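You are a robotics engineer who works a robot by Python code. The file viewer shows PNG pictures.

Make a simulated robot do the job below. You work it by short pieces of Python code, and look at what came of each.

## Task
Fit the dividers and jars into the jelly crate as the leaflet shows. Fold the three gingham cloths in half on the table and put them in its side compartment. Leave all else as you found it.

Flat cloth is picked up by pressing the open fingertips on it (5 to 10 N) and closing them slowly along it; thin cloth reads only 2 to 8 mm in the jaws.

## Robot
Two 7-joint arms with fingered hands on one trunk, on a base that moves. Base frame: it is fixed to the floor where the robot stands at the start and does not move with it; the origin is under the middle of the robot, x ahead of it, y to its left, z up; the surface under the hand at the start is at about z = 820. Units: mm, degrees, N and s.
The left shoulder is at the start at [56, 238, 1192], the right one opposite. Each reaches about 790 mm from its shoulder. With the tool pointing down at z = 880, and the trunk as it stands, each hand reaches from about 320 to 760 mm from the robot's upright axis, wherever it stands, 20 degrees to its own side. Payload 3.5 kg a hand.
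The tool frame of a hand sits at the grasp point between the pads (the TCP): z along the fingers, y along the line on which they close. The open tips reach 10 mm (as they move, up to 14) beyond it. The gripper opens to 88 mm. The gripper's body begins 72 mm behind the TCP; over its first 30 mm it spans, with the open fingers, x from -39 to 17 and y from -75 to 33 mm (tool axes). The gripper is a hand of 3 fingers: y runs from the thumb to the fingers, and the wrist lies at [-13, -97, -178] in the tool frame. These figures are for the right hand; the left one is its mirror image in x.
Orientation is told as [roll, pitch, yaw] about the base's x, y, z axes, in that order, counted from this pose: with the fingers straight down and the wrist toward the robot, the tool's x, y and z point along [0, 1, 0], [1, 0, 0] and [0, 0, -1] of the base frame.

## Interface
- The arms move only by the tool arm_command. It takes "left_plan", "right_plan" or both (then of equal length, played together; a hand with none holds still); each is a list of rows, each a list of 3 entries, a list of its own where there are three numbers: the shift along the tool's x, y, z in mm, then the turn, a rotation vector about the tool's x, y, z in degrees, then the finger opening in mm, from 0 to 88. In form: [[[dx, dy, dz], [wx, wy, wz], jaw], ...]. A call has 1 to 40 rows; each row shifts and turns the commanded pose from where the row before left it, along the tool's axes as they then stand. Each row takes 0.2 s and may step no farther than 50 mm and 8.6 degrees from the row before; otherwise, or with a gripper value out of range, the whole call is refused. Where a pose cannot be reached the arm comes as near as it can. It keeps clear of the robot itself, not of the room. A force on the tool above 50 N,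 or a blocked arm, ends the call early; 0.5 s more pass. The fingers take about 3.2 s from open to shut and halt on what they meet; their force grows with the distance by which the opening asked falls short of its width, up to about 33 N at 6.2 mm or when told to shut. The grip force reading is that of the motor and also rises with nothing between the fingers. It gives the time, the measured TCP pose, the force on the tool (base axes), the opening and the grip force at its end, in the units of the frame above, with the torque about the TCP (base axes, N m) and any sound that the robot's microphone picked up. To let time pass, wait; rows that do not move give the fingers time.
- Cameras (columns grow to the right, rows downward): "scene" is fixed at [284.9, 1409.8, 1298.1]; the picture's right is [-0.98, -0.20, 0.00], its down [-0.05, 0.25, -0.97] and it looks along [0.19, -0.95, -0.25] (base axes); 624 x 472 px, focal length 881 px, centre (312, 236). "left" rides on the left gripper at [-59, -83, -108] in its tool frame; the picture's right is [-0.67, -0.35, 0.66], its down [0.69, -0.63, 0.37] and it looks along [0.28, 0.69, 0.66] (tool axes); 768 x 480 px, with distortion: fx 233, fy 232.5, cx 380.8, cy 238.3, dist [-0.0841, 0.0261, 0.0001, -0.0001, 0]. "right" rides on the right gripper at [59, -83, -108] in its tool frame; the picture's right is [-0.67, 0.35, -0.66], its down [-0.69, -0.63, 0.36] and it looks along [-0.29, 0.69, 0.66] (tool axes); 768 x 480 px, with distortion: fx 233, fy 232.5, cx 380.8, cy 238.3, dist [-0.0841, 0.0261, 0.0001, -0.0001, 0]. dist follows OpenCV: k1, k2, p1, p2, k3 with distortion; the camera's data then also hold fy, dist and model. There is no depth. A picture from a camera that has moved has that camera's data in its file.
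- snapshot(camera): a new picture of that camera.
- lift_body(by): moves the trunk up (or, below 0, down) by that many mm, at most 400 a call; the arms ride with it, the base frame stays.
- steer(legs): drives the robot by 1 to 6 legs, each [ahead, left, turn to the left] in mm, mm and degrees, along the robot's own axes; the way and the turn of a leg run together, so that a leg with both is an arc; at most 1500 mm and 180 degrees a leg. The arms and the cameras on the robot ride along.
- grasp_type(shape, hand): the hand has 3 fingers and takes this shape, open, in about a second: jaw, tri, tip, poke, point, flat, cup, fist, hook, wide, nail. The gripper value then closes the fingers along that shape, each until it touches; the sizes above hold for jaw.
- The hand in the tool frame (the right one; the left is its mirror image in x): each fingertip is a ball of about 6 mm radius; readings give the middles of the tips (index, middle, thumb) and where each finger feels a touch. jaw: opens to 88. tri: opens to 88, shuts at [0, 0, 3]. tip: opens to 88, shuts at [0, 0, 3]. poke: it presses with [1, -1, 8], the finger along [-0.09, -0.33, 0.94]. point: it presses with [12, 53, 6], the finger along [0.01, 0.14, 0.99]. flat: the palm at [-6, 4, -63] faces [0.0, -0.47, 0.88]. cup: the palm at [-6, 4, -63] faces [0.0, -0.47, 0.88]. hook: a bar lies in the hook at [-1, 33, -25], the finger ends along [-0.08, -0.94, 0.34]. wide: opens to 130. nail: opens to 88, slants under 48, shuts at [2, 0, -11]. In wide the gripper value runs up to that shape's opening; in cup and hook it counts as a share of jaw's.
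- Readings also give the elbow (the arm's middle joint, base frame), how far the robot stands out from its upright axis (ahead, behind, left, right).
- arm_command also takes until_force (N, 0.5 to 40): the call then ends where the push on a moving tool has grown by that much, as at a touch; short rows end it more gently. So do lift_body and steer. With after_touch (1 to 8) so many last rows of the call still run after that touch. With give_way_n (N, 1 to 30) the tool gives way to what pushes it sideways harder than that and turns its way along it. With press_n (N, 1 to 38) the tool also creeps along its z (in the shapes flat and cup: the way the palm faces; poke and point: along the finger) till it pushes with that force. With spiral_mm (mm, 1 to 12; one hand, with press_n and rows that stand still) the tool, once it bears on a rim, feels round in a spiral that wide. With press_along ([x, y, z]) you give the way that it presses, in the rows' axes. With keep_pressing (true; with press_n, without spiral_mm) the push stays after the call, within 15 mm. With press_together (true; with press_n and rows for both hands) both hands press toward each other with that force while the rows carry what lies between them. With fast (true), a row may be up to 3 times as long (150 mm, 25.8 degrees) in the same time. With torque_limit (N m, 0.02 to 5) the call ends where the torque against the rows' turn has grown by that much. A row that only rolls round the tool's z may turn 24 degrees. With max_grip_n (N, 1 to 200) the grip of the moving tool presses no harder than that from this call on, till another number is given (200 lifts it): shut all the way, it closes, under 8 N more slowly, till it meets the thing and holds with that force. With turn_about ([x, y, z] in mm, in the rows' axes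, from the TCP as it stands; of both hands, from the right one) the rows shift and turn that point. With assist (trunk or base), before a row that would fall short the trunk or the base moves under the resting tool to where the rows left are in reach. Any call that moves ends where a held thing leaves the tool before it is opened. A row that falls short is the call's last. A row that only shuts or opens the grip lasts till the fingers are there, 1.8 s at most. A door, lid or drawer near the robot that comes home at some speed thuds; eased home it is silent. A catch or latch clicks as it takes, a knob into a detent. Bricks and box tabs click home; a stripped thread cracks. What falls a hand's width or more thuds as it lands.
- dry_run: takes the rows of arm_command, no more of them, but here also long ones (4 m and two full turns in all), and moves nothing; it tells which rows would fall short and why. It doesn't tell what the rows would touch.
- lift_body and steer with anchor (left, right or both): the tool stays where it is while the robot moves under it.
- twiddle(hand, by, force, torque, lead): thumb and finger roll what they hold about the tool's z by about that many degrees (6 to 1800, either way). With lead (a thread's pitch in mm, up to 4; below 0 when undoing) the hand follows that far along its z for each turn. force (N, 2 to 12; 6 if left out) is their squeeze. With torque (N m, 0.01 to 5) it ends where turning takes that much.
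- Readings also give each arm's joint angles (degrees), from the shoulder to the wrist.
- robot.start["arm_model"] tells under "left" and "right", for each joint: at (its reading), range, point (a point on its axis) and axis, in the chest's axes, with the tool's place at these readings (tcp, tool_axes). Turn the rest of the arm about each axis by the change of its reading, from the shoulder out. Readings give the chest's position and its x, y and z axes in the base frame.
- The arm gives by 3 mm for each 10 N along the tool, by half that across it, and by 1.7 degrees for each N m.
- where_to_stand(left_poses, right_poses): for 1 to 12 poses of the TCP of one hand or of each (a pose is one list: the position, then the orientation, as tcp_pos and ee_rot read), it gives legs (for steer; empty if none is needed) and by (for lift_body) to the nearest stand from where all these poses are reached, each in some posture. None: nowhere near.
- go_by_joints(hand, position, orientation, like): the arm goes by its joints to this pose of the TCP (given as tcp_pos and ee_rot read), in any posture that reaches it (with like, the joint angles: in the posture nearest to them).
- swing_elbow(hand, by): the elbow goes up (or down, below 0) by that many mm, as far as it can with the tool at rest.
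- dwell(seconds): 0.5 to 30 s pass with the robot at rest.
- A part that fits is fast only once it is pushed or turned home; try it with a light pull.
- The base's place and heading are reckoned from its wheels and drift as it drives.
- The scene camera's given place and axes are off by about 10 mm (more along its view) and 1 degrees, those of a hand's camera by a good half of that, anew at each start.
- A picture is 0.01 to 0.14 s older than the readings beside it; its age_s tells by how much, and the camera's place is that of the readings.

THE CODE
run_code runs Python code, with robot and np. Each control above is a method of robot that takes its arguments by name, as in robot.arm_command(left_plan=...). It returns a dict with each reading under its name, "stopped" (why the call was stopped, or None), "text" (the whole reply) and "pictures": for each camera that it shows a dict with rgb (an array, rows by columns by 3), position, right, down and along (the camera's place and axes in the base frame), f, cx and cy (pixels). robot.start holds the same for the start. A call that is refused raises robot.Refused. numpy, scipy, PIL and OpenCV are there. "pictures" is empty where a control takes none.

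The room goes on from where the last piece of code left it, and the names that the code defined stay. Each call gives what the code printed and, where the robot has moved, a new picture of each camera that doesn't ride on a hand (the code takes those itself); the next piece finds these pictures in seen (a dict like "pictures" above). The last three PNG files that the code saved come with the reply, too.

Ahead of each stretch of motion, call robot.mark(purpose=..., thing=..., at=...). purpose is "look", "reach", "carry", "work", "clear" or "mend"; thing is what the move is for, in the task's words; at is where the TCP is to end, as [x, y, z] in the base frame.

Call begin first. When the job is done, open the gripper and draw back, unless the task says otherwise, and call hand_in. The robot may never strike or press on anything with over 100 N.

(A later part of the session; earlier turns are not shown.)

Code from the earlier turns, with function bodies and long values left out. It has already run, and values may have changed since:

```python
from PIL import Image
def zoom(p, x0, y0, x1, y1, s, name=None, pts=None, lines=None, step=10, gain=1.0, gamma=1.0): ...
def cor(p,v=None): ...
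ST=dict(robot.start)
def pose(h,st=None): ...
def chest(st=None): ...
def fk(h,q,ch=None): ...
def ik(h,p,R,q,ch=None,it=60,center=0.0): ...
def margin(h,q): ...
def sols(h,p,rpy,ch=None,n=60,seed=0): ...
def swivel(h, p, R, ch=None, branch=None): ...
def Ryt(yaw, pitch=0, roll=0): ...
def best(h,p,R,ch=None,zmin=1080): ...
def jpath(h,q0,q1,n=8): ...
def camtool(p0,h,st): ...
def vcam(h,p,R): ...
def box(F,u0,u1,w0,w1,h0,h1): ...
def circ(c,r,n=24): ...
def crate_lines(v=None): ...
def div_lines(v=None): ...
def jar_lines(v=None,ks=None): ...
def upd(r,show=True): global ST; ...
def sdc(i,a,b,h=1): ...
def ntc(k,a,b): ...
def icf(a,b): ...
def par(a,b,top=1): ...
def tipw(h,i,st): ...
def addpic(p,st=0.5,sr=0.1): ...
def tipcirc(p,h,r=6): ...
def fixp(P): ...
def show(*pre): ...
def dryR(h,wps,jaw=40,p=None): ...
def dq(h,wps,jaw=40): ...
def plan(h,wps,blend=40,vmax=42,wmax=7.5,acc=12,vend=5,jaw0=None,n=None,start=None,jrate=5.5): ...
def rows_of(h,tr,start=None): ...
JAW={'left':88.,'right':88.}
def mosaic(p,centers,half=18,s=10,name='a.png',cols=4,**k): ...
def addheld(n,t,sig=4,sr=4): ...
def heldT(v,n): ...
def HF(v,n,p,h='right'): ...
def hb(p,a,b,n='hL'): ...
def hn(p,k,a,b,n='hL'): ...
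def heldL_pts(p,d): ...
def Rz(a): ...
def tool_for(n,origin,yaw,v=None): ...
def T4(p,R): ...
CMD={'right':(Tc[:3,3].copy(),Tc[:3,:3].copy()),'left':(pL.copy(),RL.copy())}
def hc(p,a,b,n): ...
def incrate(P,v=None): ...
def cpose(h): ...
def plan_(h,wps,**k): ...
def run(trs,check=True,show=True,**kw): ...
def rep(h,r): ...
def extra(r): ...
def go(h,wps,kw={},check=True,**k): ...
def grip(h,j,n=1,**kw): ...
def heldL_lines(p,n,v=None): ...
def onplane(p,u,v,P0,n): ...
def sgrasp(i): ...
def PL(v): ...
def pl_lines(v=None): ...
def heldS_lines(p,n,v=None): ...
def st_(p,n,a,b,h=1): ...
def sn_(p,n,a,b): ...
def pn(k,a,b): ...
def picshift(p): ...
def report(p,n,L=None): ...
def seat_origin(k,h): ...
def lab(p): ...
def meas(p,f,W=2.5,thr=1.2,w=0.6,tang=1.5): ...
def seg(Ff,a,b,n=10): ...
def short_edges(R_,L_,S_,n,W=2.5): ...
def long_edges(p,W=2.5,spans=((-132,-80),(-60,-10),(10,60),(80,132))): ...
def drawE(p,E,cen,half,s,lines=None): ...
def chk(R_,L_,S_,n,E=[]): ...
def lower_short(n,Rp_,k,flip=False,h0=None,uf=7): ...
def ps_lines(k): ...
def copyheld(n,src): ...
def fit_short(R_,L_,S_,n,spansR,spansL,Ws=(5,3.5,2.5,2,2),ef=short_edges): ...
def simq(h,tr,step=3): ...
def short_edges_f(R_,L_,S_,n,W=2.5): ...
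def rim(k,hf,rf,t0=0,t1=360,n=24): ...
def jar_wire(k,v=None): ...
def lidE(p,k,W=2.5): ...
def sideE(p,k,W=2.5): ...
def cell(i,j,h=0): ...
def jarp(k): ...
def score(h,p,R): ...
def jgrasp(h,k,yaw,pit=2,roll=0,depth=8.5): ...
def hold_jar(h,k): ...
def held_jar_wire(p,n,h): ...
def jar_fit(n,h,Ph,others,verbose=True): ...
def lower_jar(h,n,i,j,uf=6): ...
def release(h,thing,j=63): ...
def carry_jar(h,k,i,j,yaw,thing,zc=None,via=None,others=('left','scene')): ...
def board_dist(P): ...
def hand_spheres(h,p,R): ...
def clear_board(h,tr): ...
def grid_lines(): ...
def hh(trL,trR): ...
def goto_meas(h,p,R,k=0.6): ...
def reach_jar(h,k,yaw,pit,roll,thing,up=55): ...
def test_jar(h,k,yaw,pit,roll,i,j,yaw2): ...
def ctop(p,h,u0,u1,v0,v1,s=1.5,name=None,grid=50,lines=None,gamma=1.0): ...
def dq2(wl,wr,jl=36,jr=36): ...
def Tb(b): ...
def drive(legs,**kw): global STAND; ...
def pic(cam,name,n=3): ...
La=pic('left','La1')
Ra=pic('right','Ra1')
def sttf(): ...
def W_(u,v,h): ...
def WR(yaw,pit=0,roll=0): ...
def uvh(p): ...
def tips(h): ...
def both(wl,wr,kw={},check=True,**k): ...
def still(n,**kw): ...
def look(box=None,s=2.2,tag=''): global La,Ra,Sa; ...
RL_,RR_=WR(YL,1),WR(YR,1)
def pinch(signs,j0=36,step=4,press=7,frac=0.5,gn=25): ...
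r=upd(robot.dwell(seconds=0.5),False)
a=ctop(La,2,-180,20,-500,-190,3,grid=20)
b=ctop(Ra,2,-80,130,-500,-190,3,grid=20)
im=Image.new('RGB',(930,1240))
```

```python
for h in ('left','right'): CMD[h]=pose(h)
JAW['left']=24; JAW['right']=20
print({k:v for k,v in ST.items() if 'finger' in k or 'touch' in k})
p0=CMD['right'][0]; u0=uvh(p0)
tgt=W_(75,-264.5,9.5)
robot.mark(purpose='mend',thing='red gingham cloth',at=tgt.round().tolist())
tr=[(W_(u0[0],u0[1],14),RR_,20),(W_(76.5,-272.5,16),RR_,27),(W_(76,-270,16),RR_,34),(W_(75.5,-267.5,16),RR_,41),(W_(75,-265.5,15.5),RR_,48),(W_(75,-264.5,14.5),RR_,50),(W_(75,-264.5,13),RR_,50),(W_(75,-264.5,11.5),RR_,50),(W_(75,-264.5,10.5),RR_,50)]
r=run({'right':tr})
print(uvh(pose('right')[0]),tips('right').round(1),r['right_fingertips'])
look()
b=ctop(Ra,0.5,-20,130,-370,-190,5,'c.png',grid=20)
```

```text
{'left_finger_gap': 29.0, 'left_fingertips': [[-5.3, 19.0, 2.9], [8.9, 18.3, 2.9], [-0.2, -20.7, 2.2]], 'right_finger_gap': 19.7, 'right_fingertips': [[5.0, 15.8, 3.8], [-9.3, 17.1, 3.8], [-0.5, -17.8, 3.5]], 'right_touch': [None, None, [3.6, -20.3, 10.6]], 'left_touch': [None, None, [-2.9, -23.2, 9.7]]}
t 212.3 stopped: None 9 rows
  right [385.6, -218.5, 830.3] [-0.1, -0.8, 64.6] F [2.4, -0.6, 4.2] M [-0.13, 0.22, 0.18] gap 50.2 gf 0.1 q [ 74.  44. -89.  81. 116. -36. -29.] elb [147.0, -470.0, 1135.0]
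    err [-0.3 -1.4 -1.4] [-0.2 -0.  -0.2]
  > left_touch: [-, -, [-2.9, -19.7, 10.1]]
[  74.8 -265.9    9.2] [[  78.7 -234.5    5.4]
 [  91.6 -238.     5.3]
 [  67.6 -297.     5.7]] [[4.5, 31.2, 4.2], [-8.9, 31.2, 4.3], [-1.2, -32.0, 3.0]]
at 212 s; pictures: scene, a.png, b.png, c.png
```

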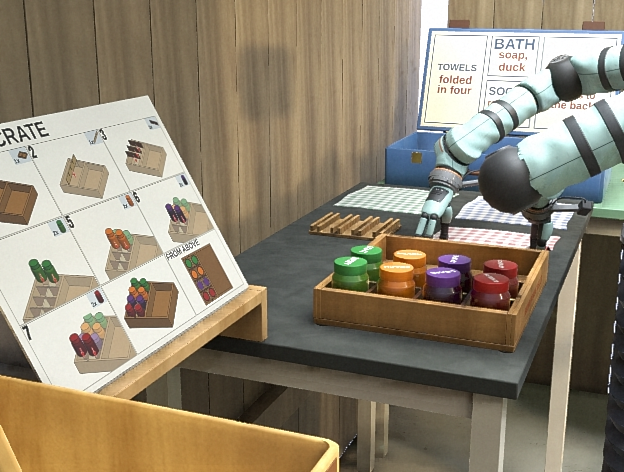

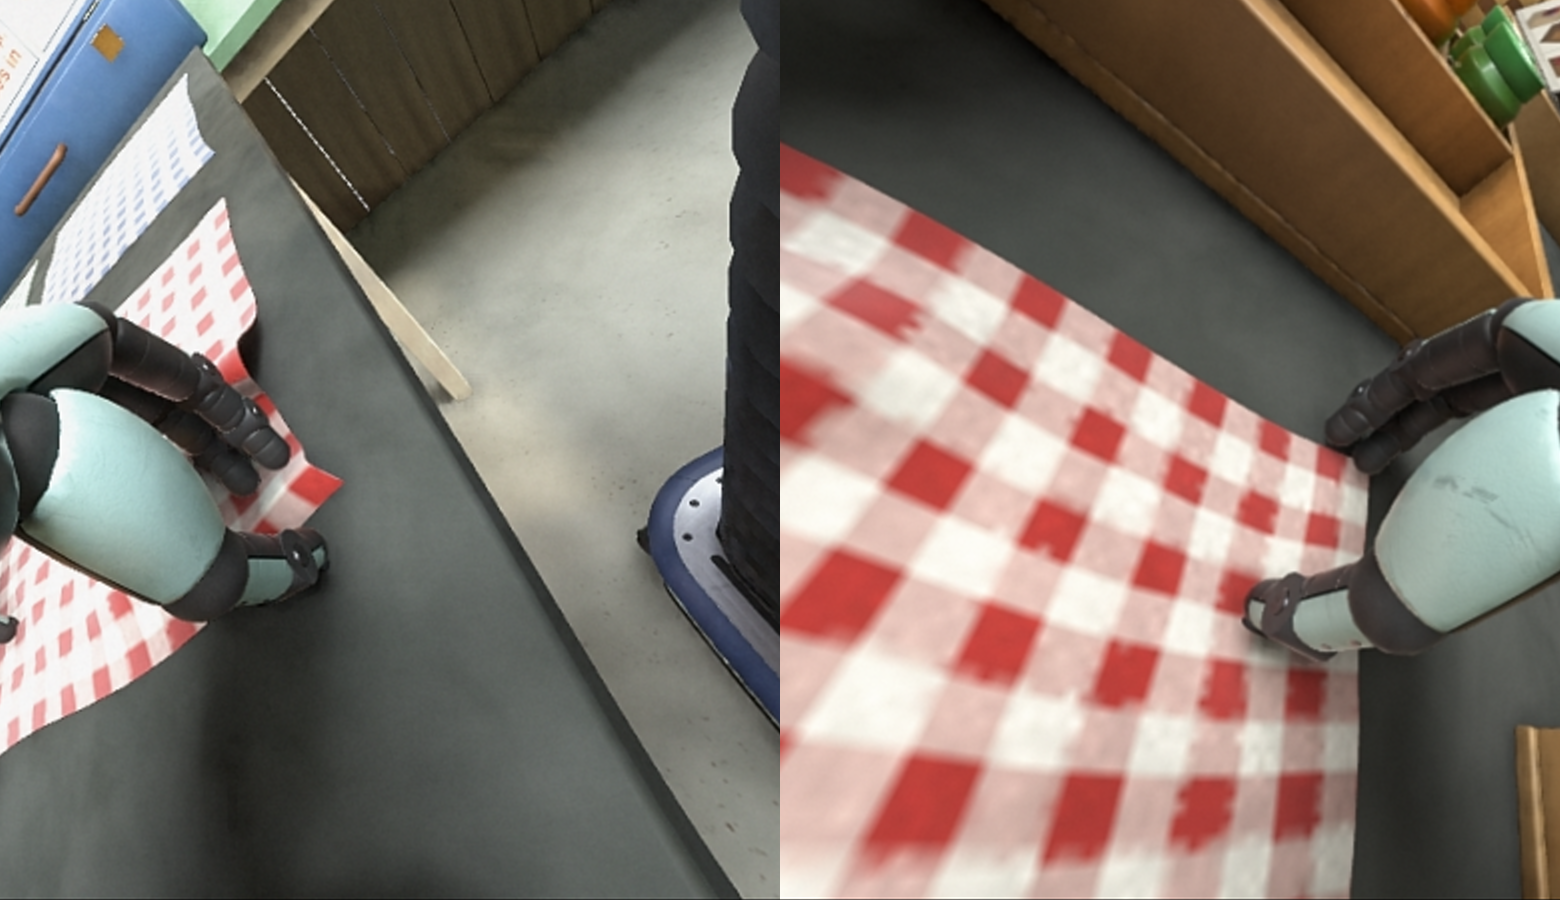

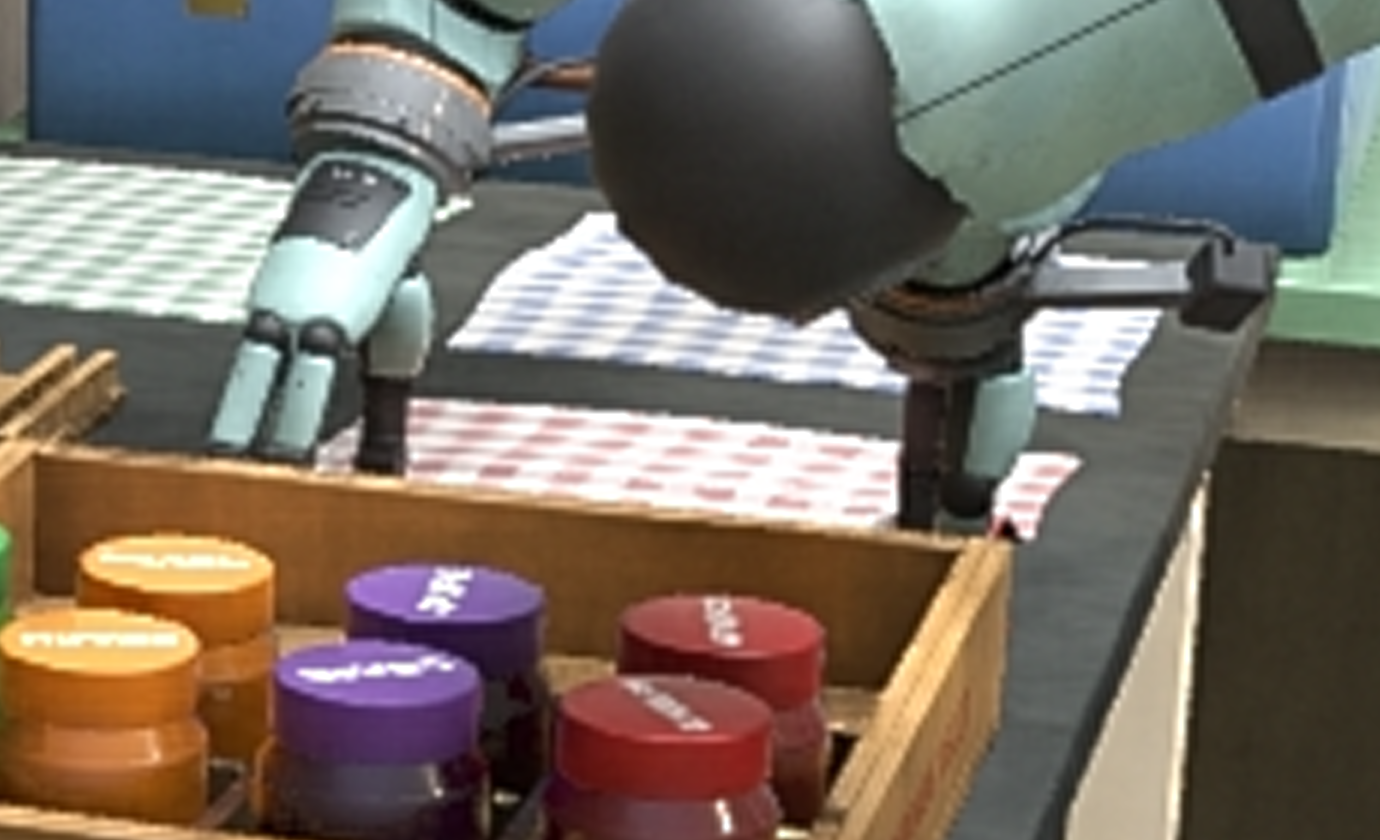

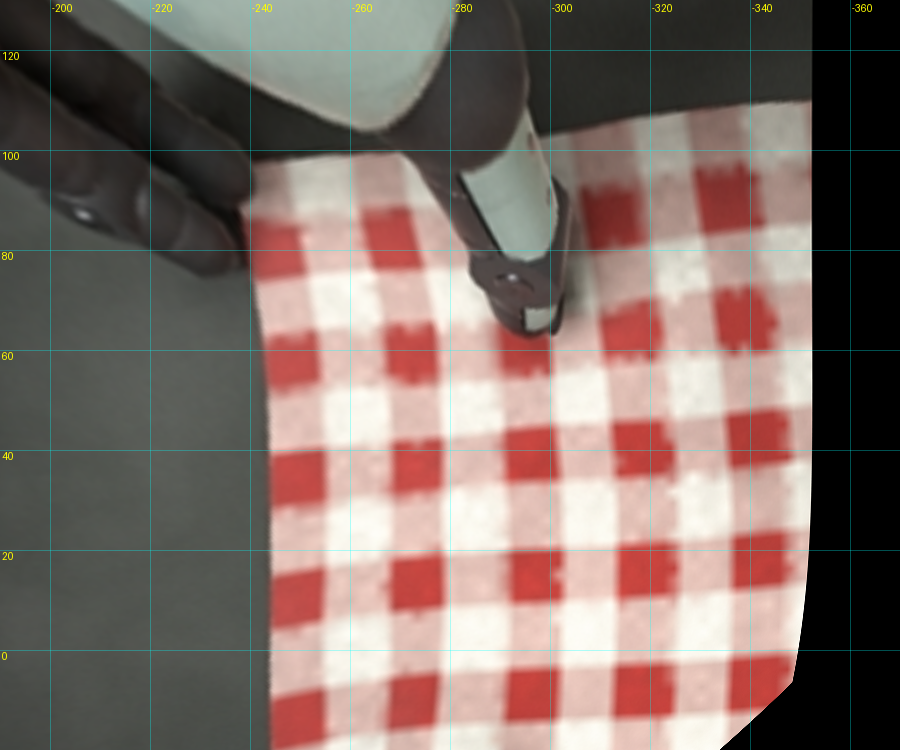

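```python
robot.mark(purpose='reach',thing='red gingham cloth',at=W_(75,-265,9).round().tolist())
RR_=WR(75,-0.2)
print((RR_[:,1]).round(3), (pose('right')[1][:,1]).round(3))
p=CMD['right'][0]
r=run({'right':[(p,RR_,50)]*4},check=False,press_n=9)
print(uvh(pose('right')[0]),tips('right').round(1),r['right_fingertips'],r.get('right_touch'))
```

```text
[ 0.4  0.9 -0. ] [0.4 0.9 0. ]
t 213.6 stopped: None 4 rows
  right [385.6, -218.1, 829.3] [0.0, -0.4, 64.6] F [1.4, -1.6, 6.2] M [0.09, 0.05, 0.16] gap 48.7 gf 0.2 q [ 74.  44. -89.  81. 116. -36. -29.] elb [148.0, -468.0, 1135.0]
    err [-0.3 -1.  -2.4] [ 0.5 -0.3 -0.2]
  > left_touch: [-, -, [-2.9, -20.9, 9.8]]
  > right_touch: [[7.8, 33.2, 9.7], -, -]
[  74.7 -265.5    8.2] [[  78.6 -234.2    4.2]
 [  92.4 -239.     5.9]
 [  65.6 -295.8    6. ]] [[4.5, 31.2, 4.2], [-10.1, 30.2, 2.5], [0.9, -31.7, 1.9]] [[7.8, 33.2, 9.7], None, None]
at 214 s; pictures: scene
```

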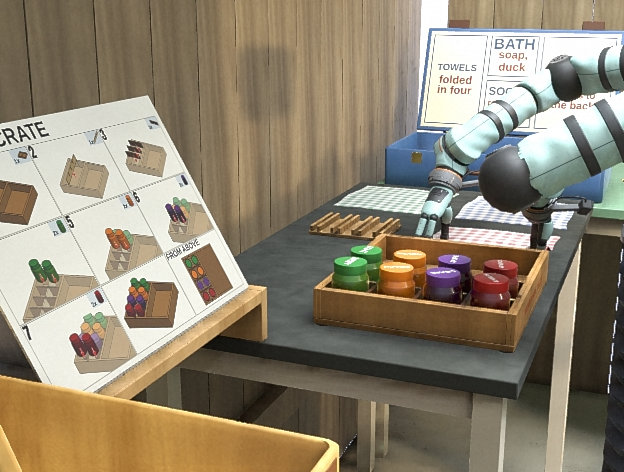

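```python
robot.mark(purpose='reach',thing='red gingham cloth',at=pose('right')[0].round().tolist())
rows=[[[0,0,0],[0,0,0],0]]*4
r=upd(robot.arm_command(left_plan=rows,right_plan=rows,press_n=8,max_grip_n=25),False); print(r['time'],r['stopped'])
for h in ('left','right'):
    JAW[h]=0; CMD[h]=pose(h); rep(h,r); print('   ',uvh(pose(h)[0]),r[h+'_fingertips'],r.get(h+'_touch'))
extra(r)
look()
```

```text
217.0 None
  left [193.7, -187.5, 829.3] [0.1, -1.1, -90.4] F [-0.5, 2.3, 7.1] M [-0.34, -0.11, 0.1] gap 0.0 gf 24.8 q [ 63.  28. -83. 110.  60. -55.  35.] elb [257.0, 192.0, 1054.0]
    [-119.5 -269.5    8.2] [[-4.6, -2.6, 0.8], [8.8, -3.7, 2.8], [1.0, -0.1, 2.3]] None
  right [385.4, -217.7, 828.9] [0.0, -0.1, 64.6] F [2.4, 0.1, 7.9] M [0.01, 0.32, 0.19] gap 0.0 gf 25.3 q [ 74.  44. -89.  80. 116. -37. -29.] elb [148.0, -467.0, 1135.0]
    [  74.5 -265.1    7.8] [[3.2, -5.4, 0.2], [-7.0, -1.3, -0.7], [-1.9, -11.2, 1.0]] None
at 217 s; pictures: scene, a.png, b.png
```

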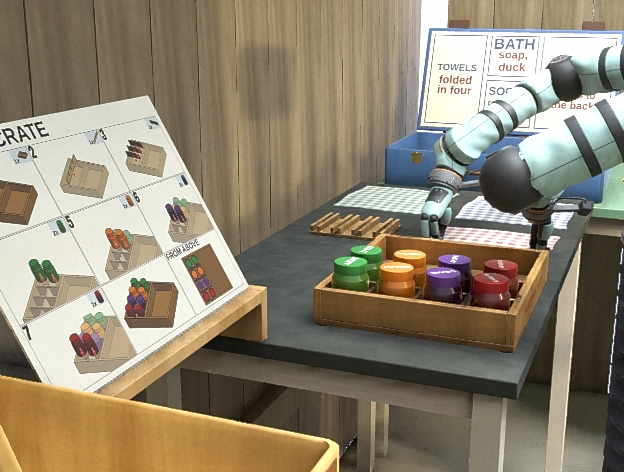

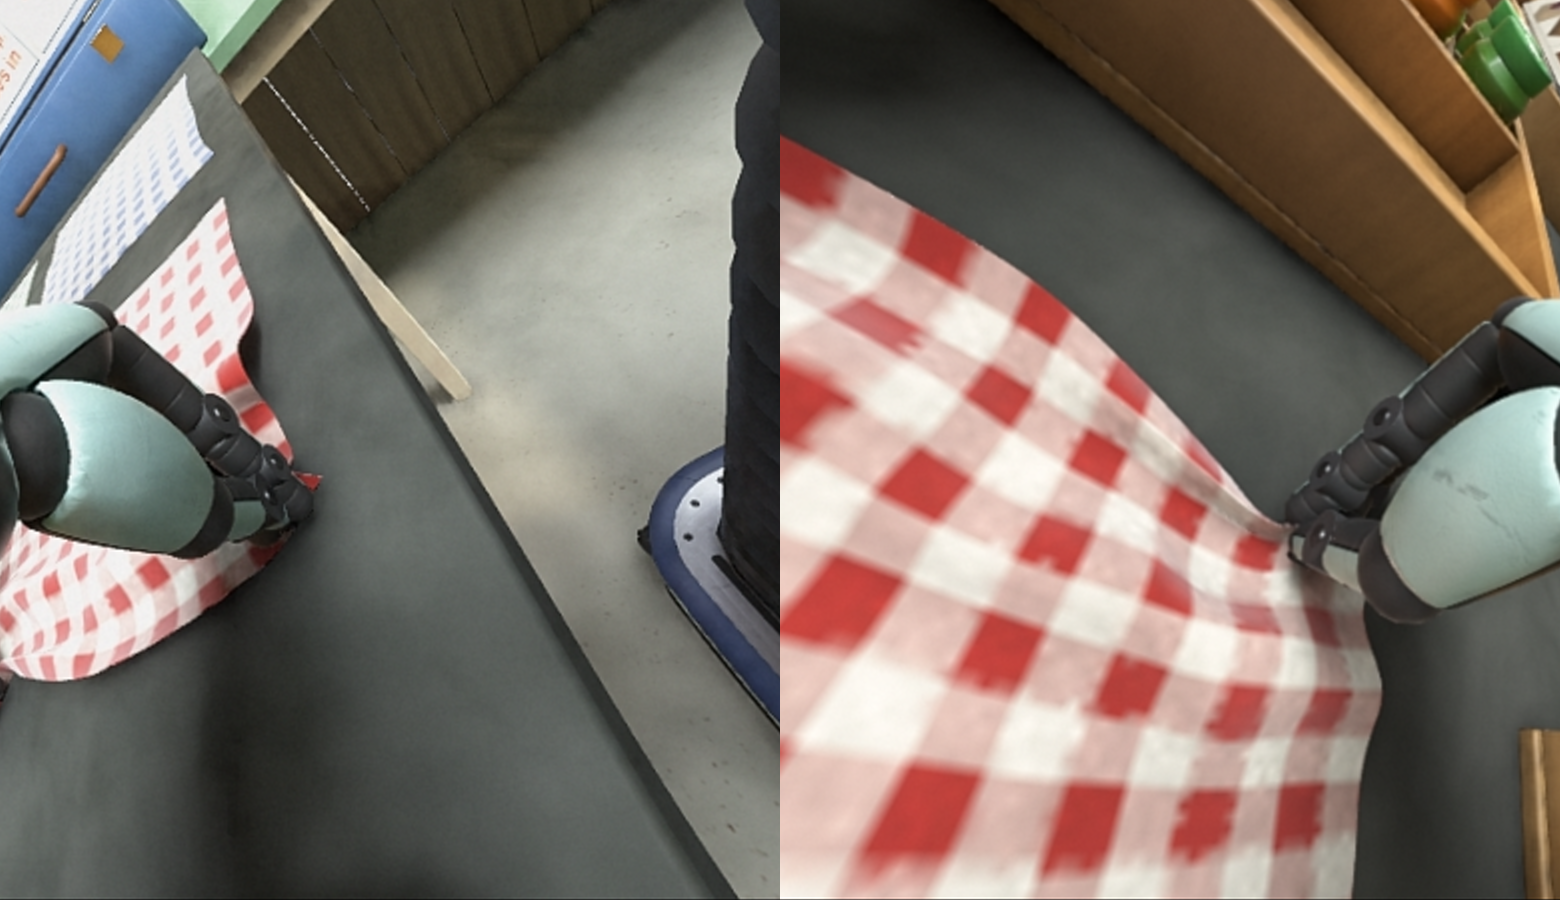

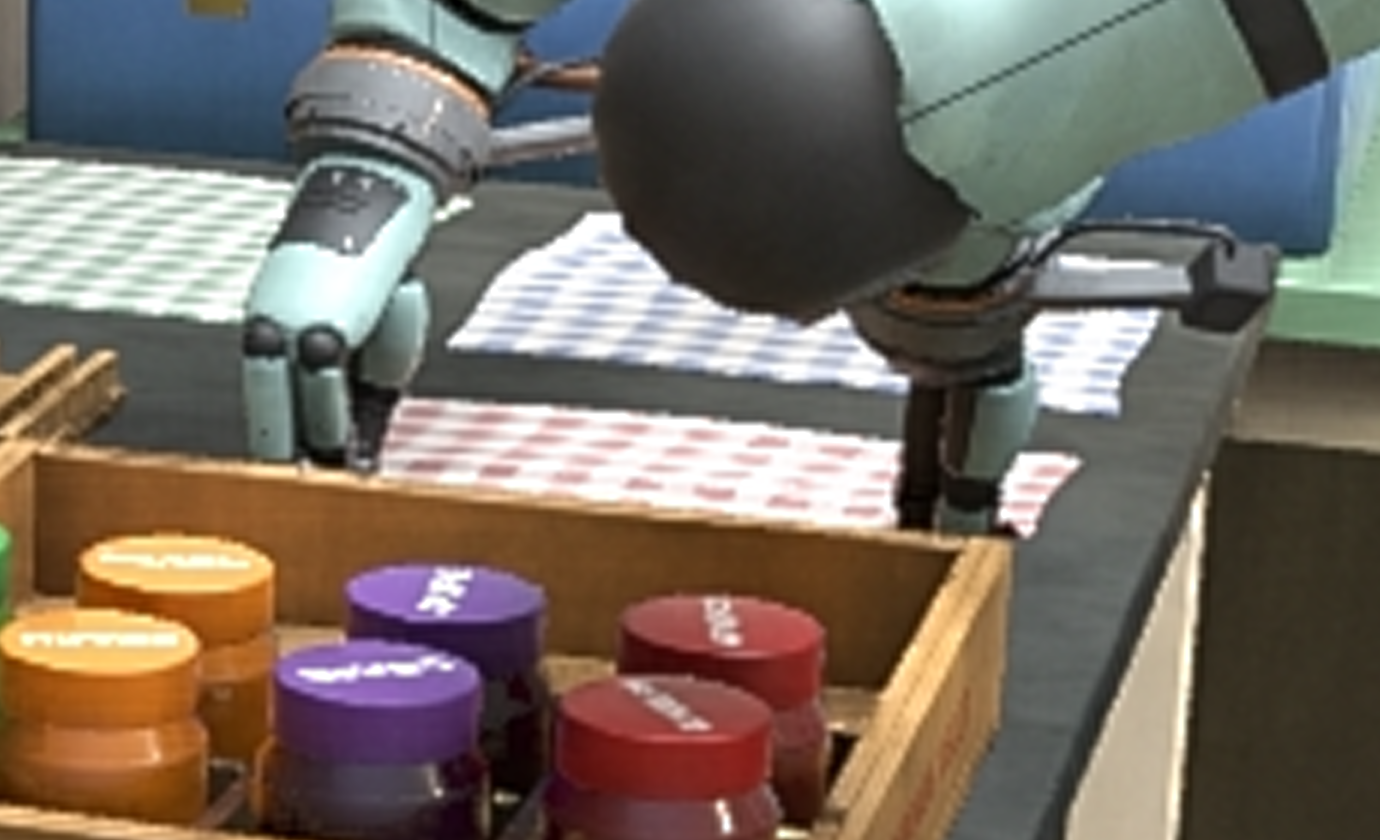

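```python
a=zoom(La,330,220,430,330,8,step=0); b=zoom(Ra,310,240,410,350,8,step=0,gamma=0.7)
im=Image.new('RGB',(1600,880)); im.paste(a,(0,0)); im.paste(b,(800,0)); im.save('a.png')
a=ctop(La,0.5,-180,130,-500,-190,3,grid=20); b=ctop(Ra,0.5,-180,130,-500,-190,3,grid=20)
im=Image.new('RGB',(1860,930)); im.paste(a,(0,0)); im.paste(b,(930,0)); im.save('c.png')
```

```text
at 217 s; pictures: a.png, c.png
```

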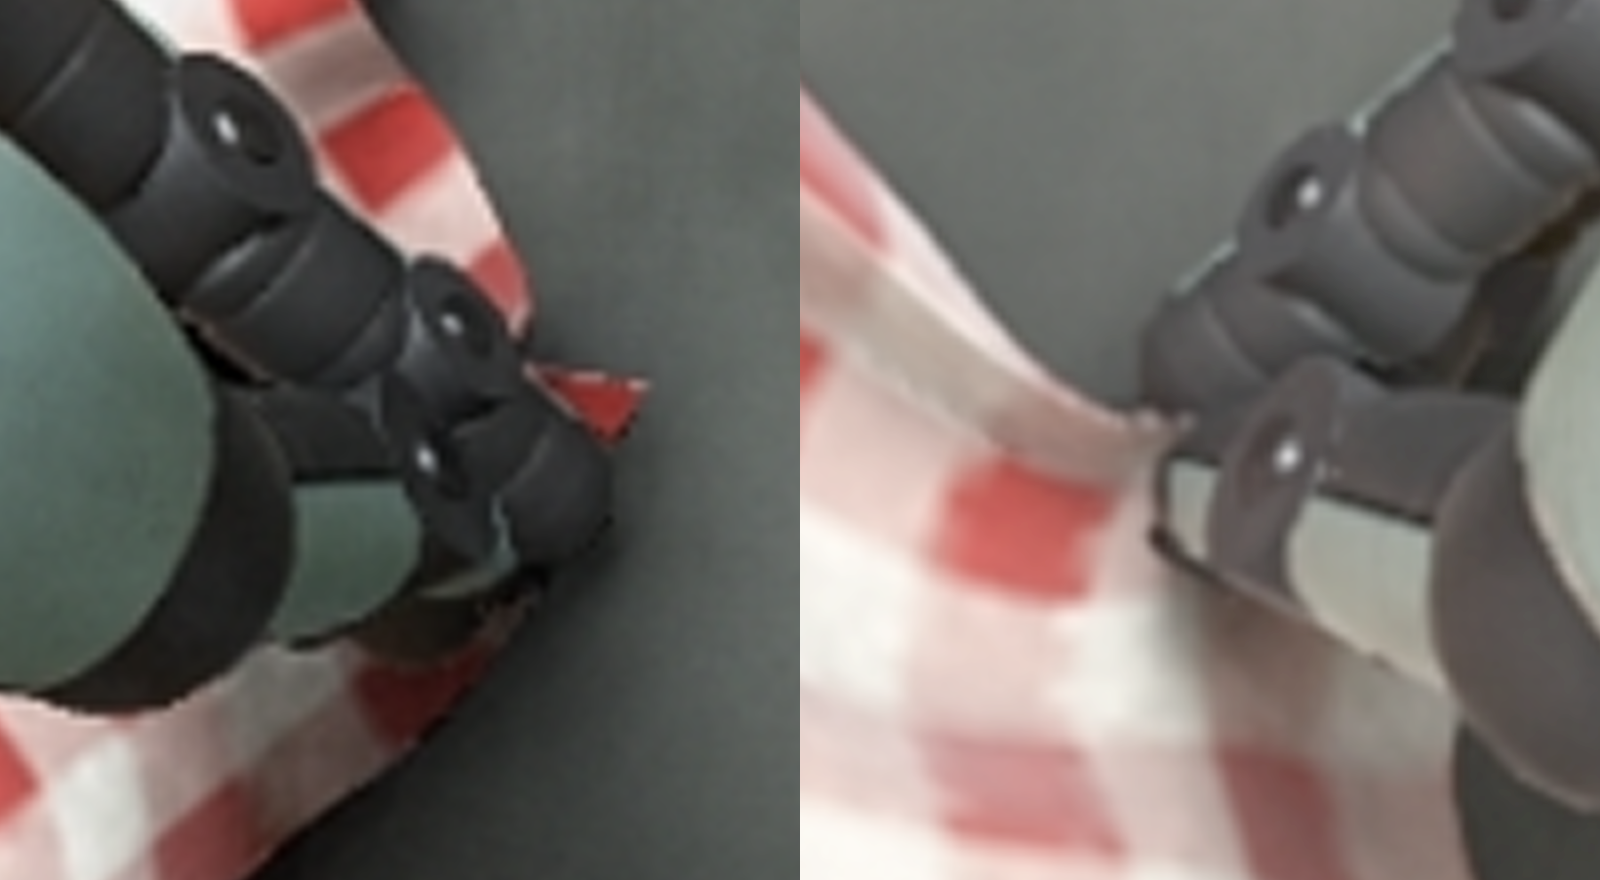

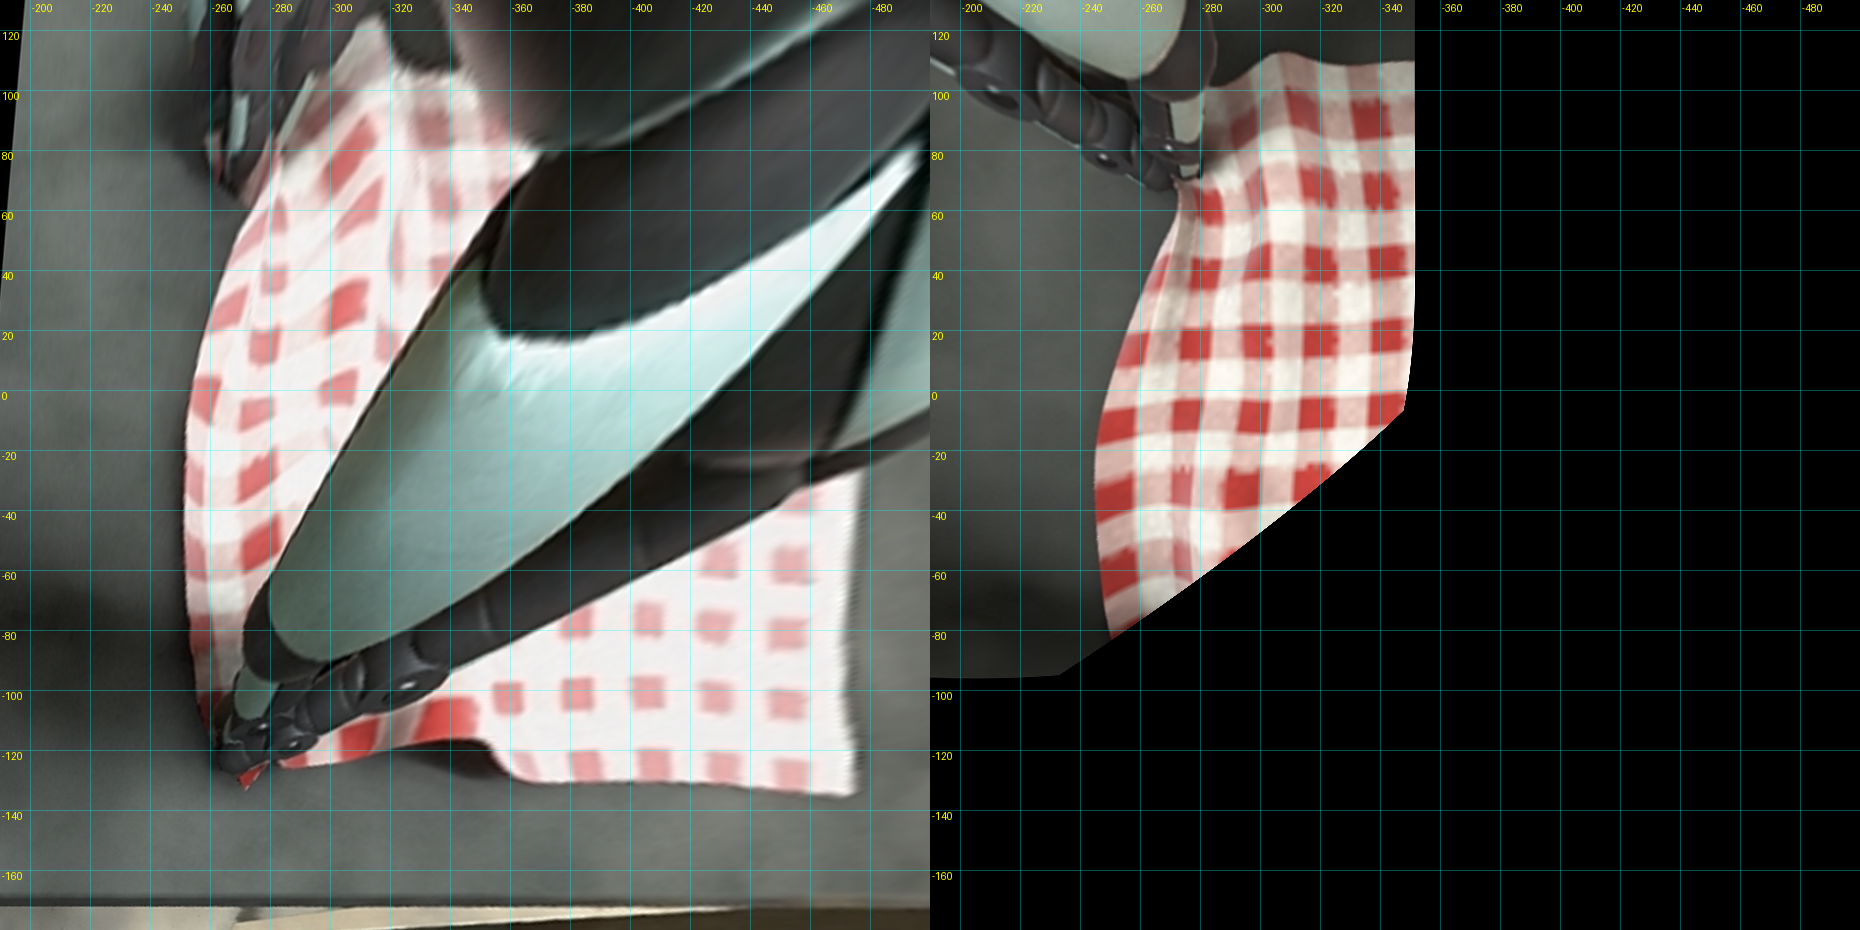

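```python
robot.mark(purpose='work',thing='red gingham cloth',at=W_(-119.5,-272,24).round().tolist())
r=both([(W_(-119.5,-272,24),RL_,0)],[(W_(74.5,-267,24),RR_,0)],n=3)
for h in ('left','right'): print(r[h+'_fingertips'])
look()
a=zoom(La,300,200,460,380,5,step=0); b=zoom(Ra,270,220,430,400,5,step=0,gamma=0.7)
im=Image.new('RGB',(1600,900)); im.paste(a,(0,0)); im.paste(b,(800,0)); im.save('c.png')
```

```text
t 218.2 stopped: None 3 rows
  left [193.5, -189.7, 842.9] [0.1, -1.1, -90.3] F [-1.4, 1.2, 1.2] M [-0.13, -0.19, 0.05] gap 0.0 gf 23.0 q [ 64.  29. -82. 112.  62. -57.  37.] elb [261.0, 190.0, 1062.0]
    err [ 0.3  0.2 -2.3] [-0.1 -0.1 -0.1]
  right [385.0, -220.6, 841.7] [-0.1, 0.3, 65.0] F [3.1, 0.6, -0.8] M [-0.04, 0.34, 0.17] gap 0.0 gf 25.0 q [ 76.  45. -89.  83. 116. -38. -27.] elb [148.0, -472.0, 1145.0]
    err [-0.  -1.2 -3.5] [-0.1 -0.1  0.2]
  uvh [-119.3 -271.7   21.8] [  74.6 -268.1   20.6]
[[-5.3, -1.9, 1.1], [9.1, -0.7, 3.5], [1.0, -0.1, 2.3]]
[[4.1, -7.5, 0.2], [-6.6, -1.7, 0.3], [-1.9, -11.2, 1.0]]
at 221 s; pictures: scene, a.png, b.png, c.png
```

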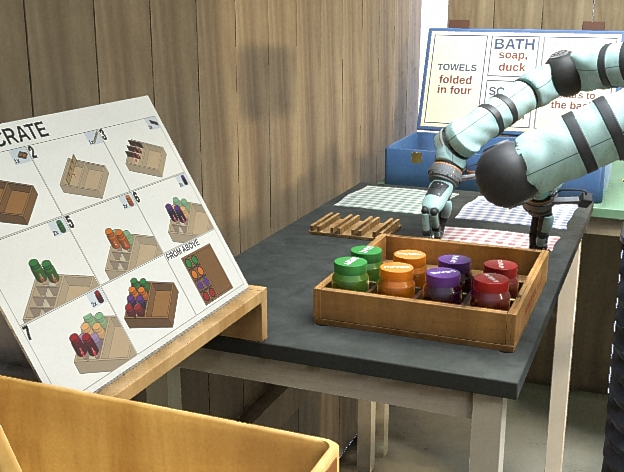

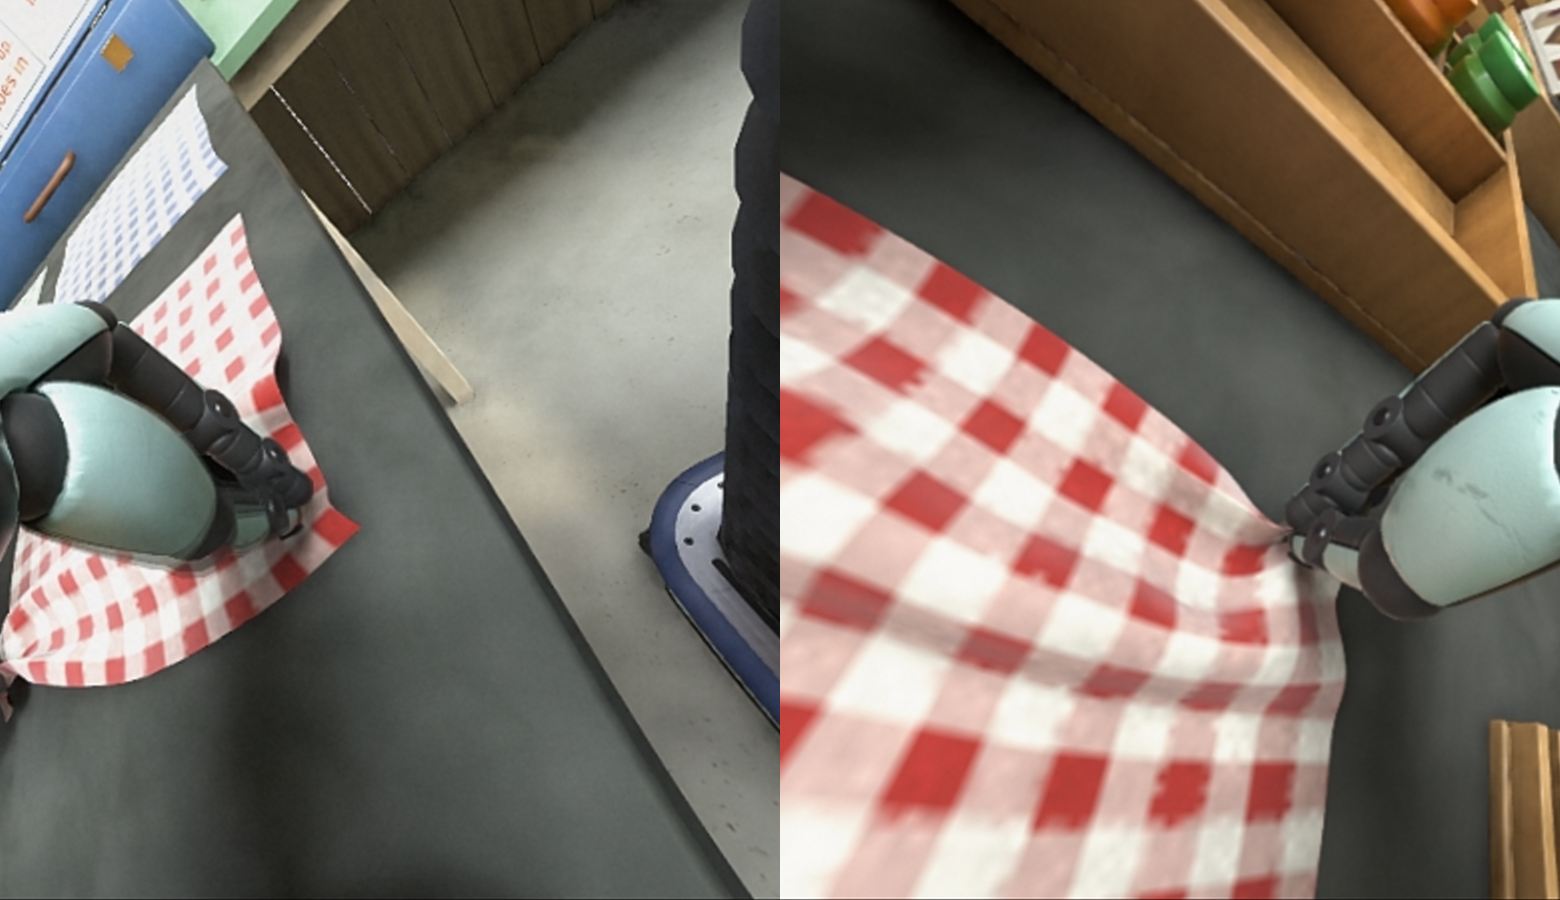

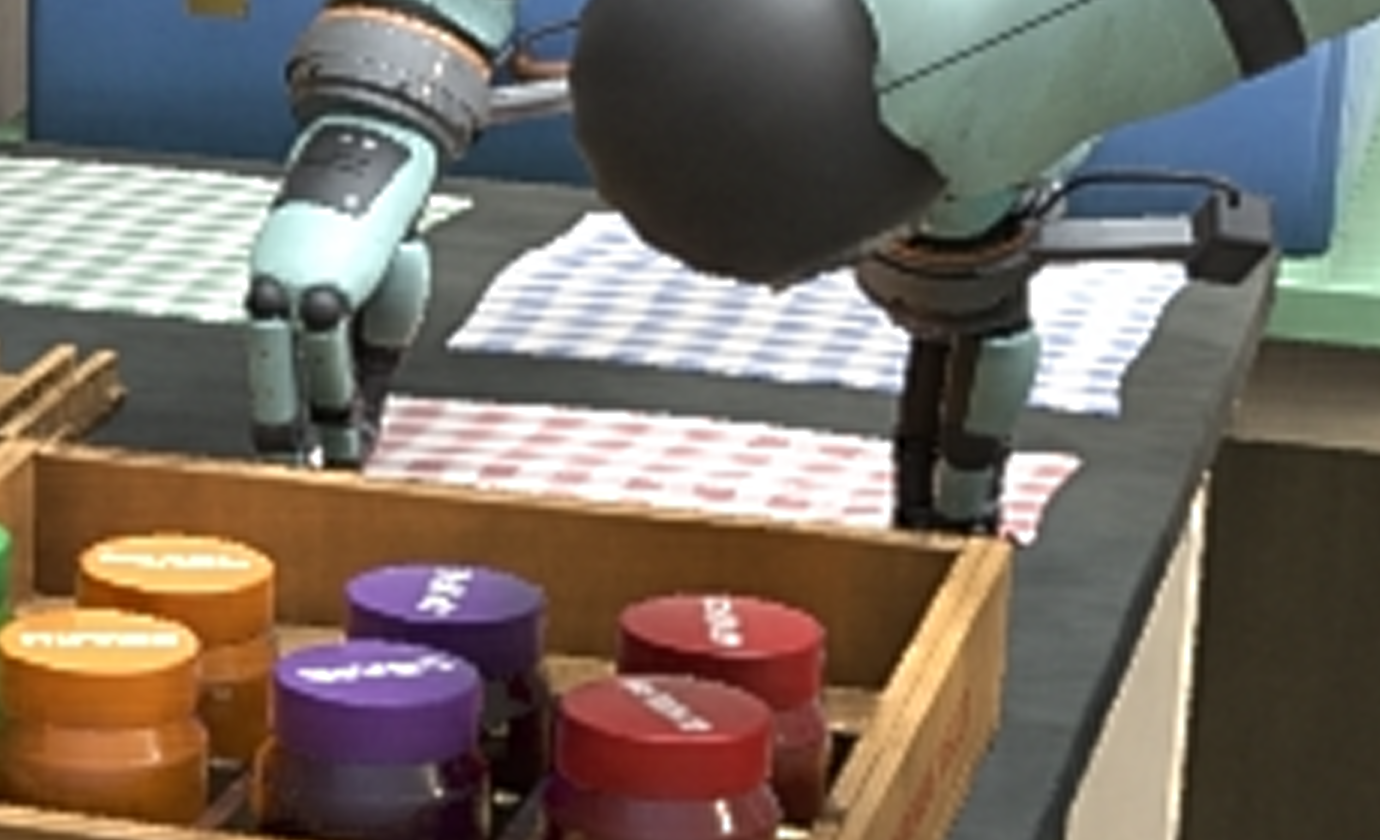

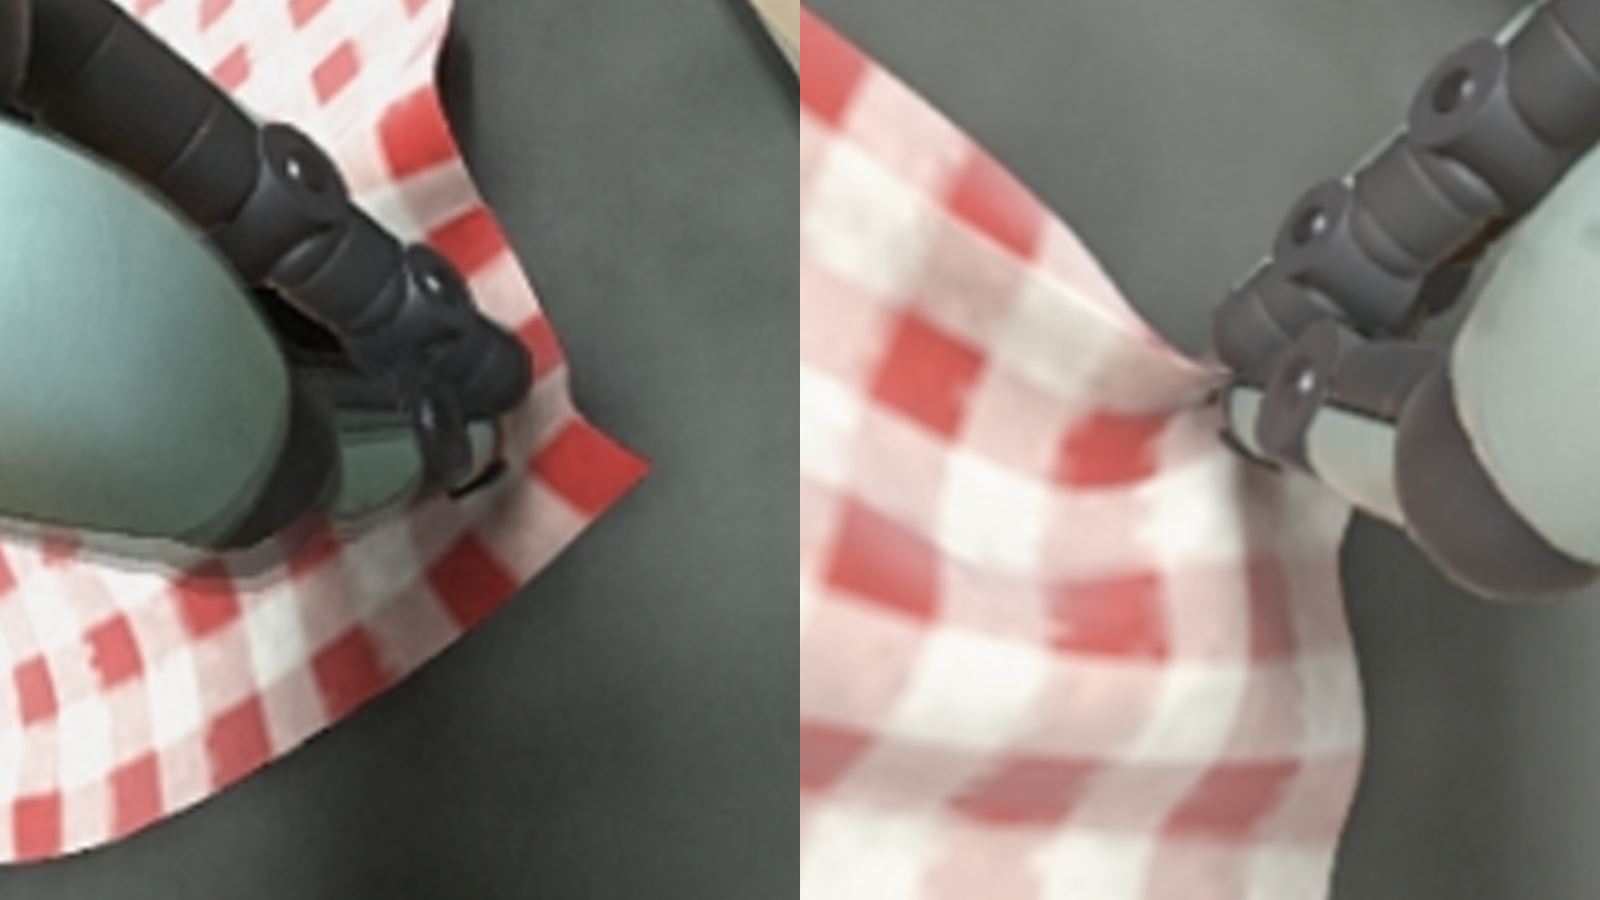

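```python
a=ctop(La,0.5,-170,-30,-400,-220,6,'c.png',grid=10)
print(cor(La)['position'],uvh(cor(La)['position']) , incrate(cor(La)['position']))
zoom(La,340,220,460,350,8,'a.png',step=10)
```

```text
[ 140.4 -107.5  945.3] [-186.2 -200.2  124.2] [-186.2 -200.2  124.2]
at 221 s; pictures: c.png, a.png
```

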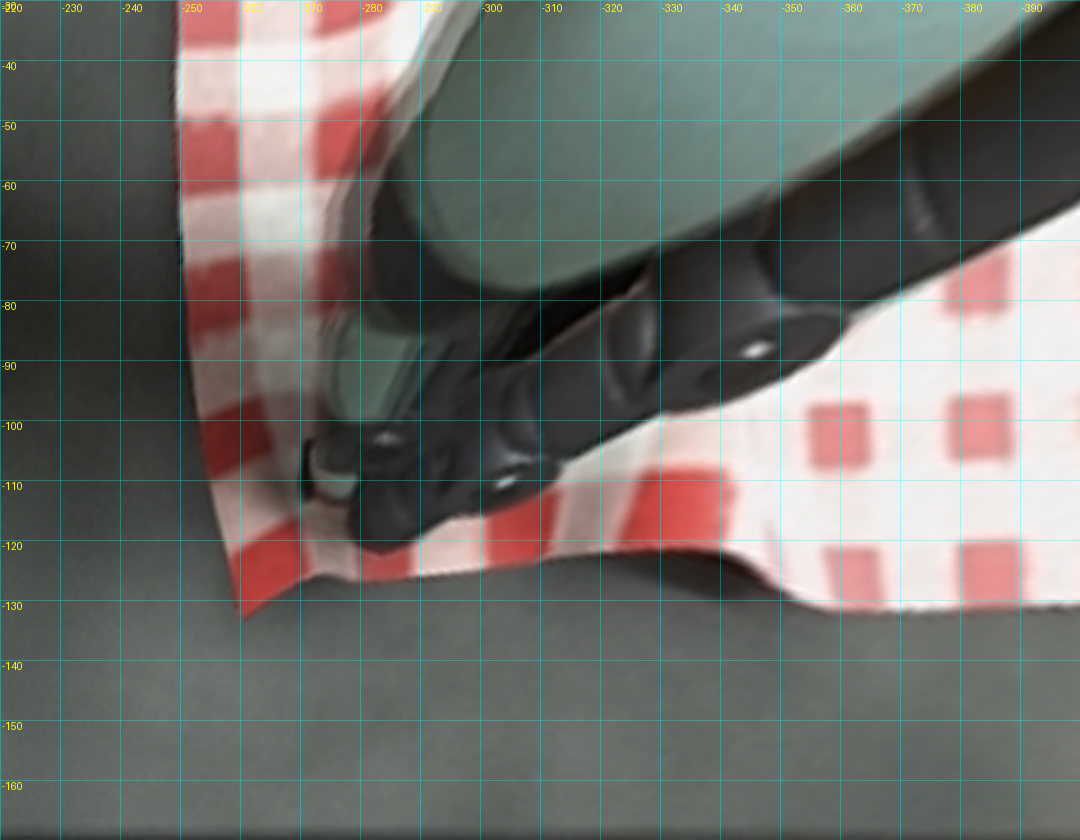

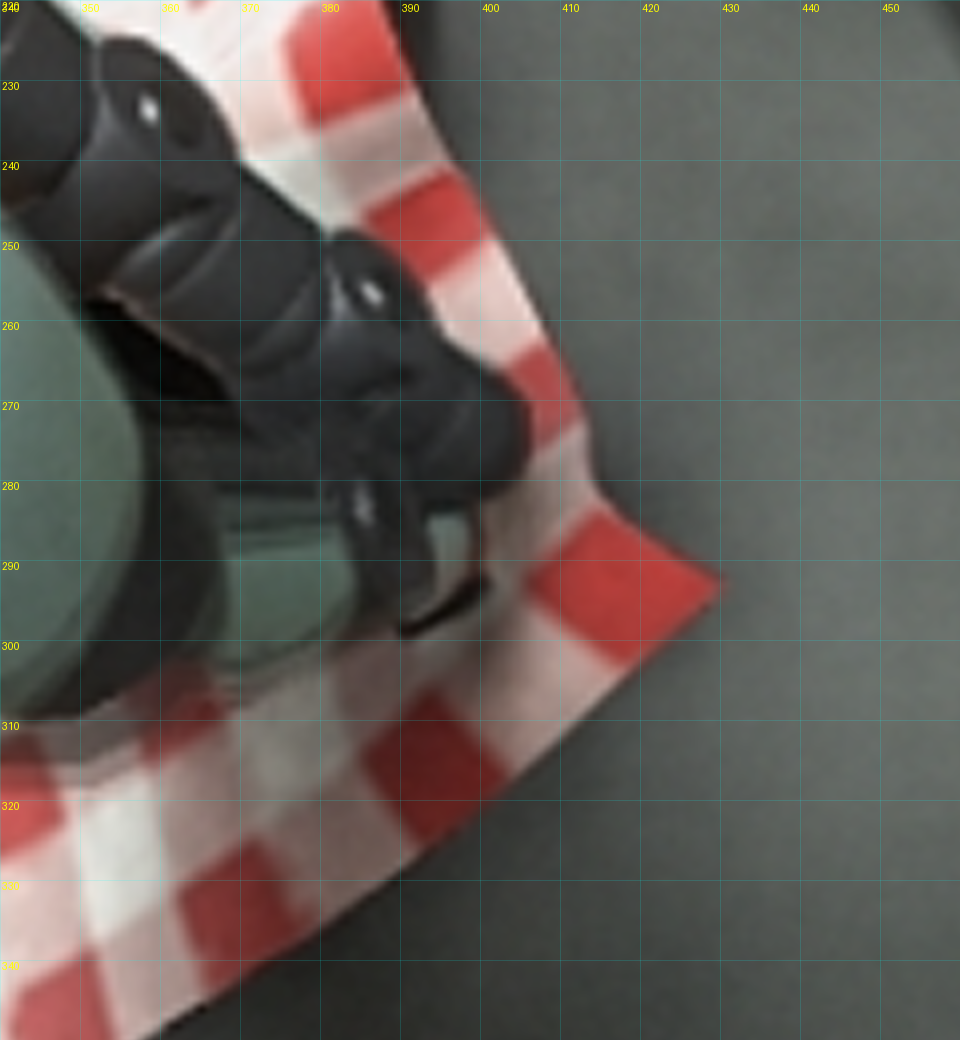

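```python
RL_=WR(-80,0.5)
tgt=W_(-115.5,-284,9.5)
robot.mark(purpose='mend',thing='red gingham cloth',at=tgt.round().tolist())
tr=[(W_(-118.5,-274,26),RL_,36),(W_(-117.5,-277,26),RL_,36),(W_(-116.5,-280,25),RL_,36),(W_(-116,-282,24),RL_,36),(W_(-115.5,-283.5,23),RL_,36),(W_(-115.5,-284,22),RL_,36),(W_(-115.5,-284,20),RL_,36),(W_(-115.5,-284,17),RL_,36),(W_(-115.5,-284,14),RL_,36),(W_(-115.5,-284,11.5),RL_,36)]
r=run({'left':tr},max_grip_n=15)
print(uvh(pose('left')[0]),tips('left').round(1),r['left_fingertips'])
La=pic('left','La'); zoom(La,320,200,460,350,7,'a.png',step=0); ctop(La,0.5,-170,-30,-400,-220,6,'c.png',grid=10)
```

```text
t 223.2 stopped: None 10 rows
  left [195.8, -202.8, 830.3] [-0.1, -0.6, -90.3] F [0.1, 0.7, 1.7] M [-0.23, 0.03, 0.21] gap 36.8 gf 0.1 q [ 64.  26. -82. 107.  62. -56.  36.] elb [259.0, 176.0, 1056.0]
    err [ 0.8 -0.4 -2.4] [-0.1  0.1 -0.1]
[-114.8 -284.1    9.2] [[-115.4 -308.8    4.9]
 [-100.8 -305.5    6.7]
 [-118.7 -259.9    7.6]] [[-4.9, 24.1, 4.5], [10.1, 23.4, 2.7], [0.3, -24.6, 1.3]]
at 223 s; pictures: scene, a.png, c.png
```

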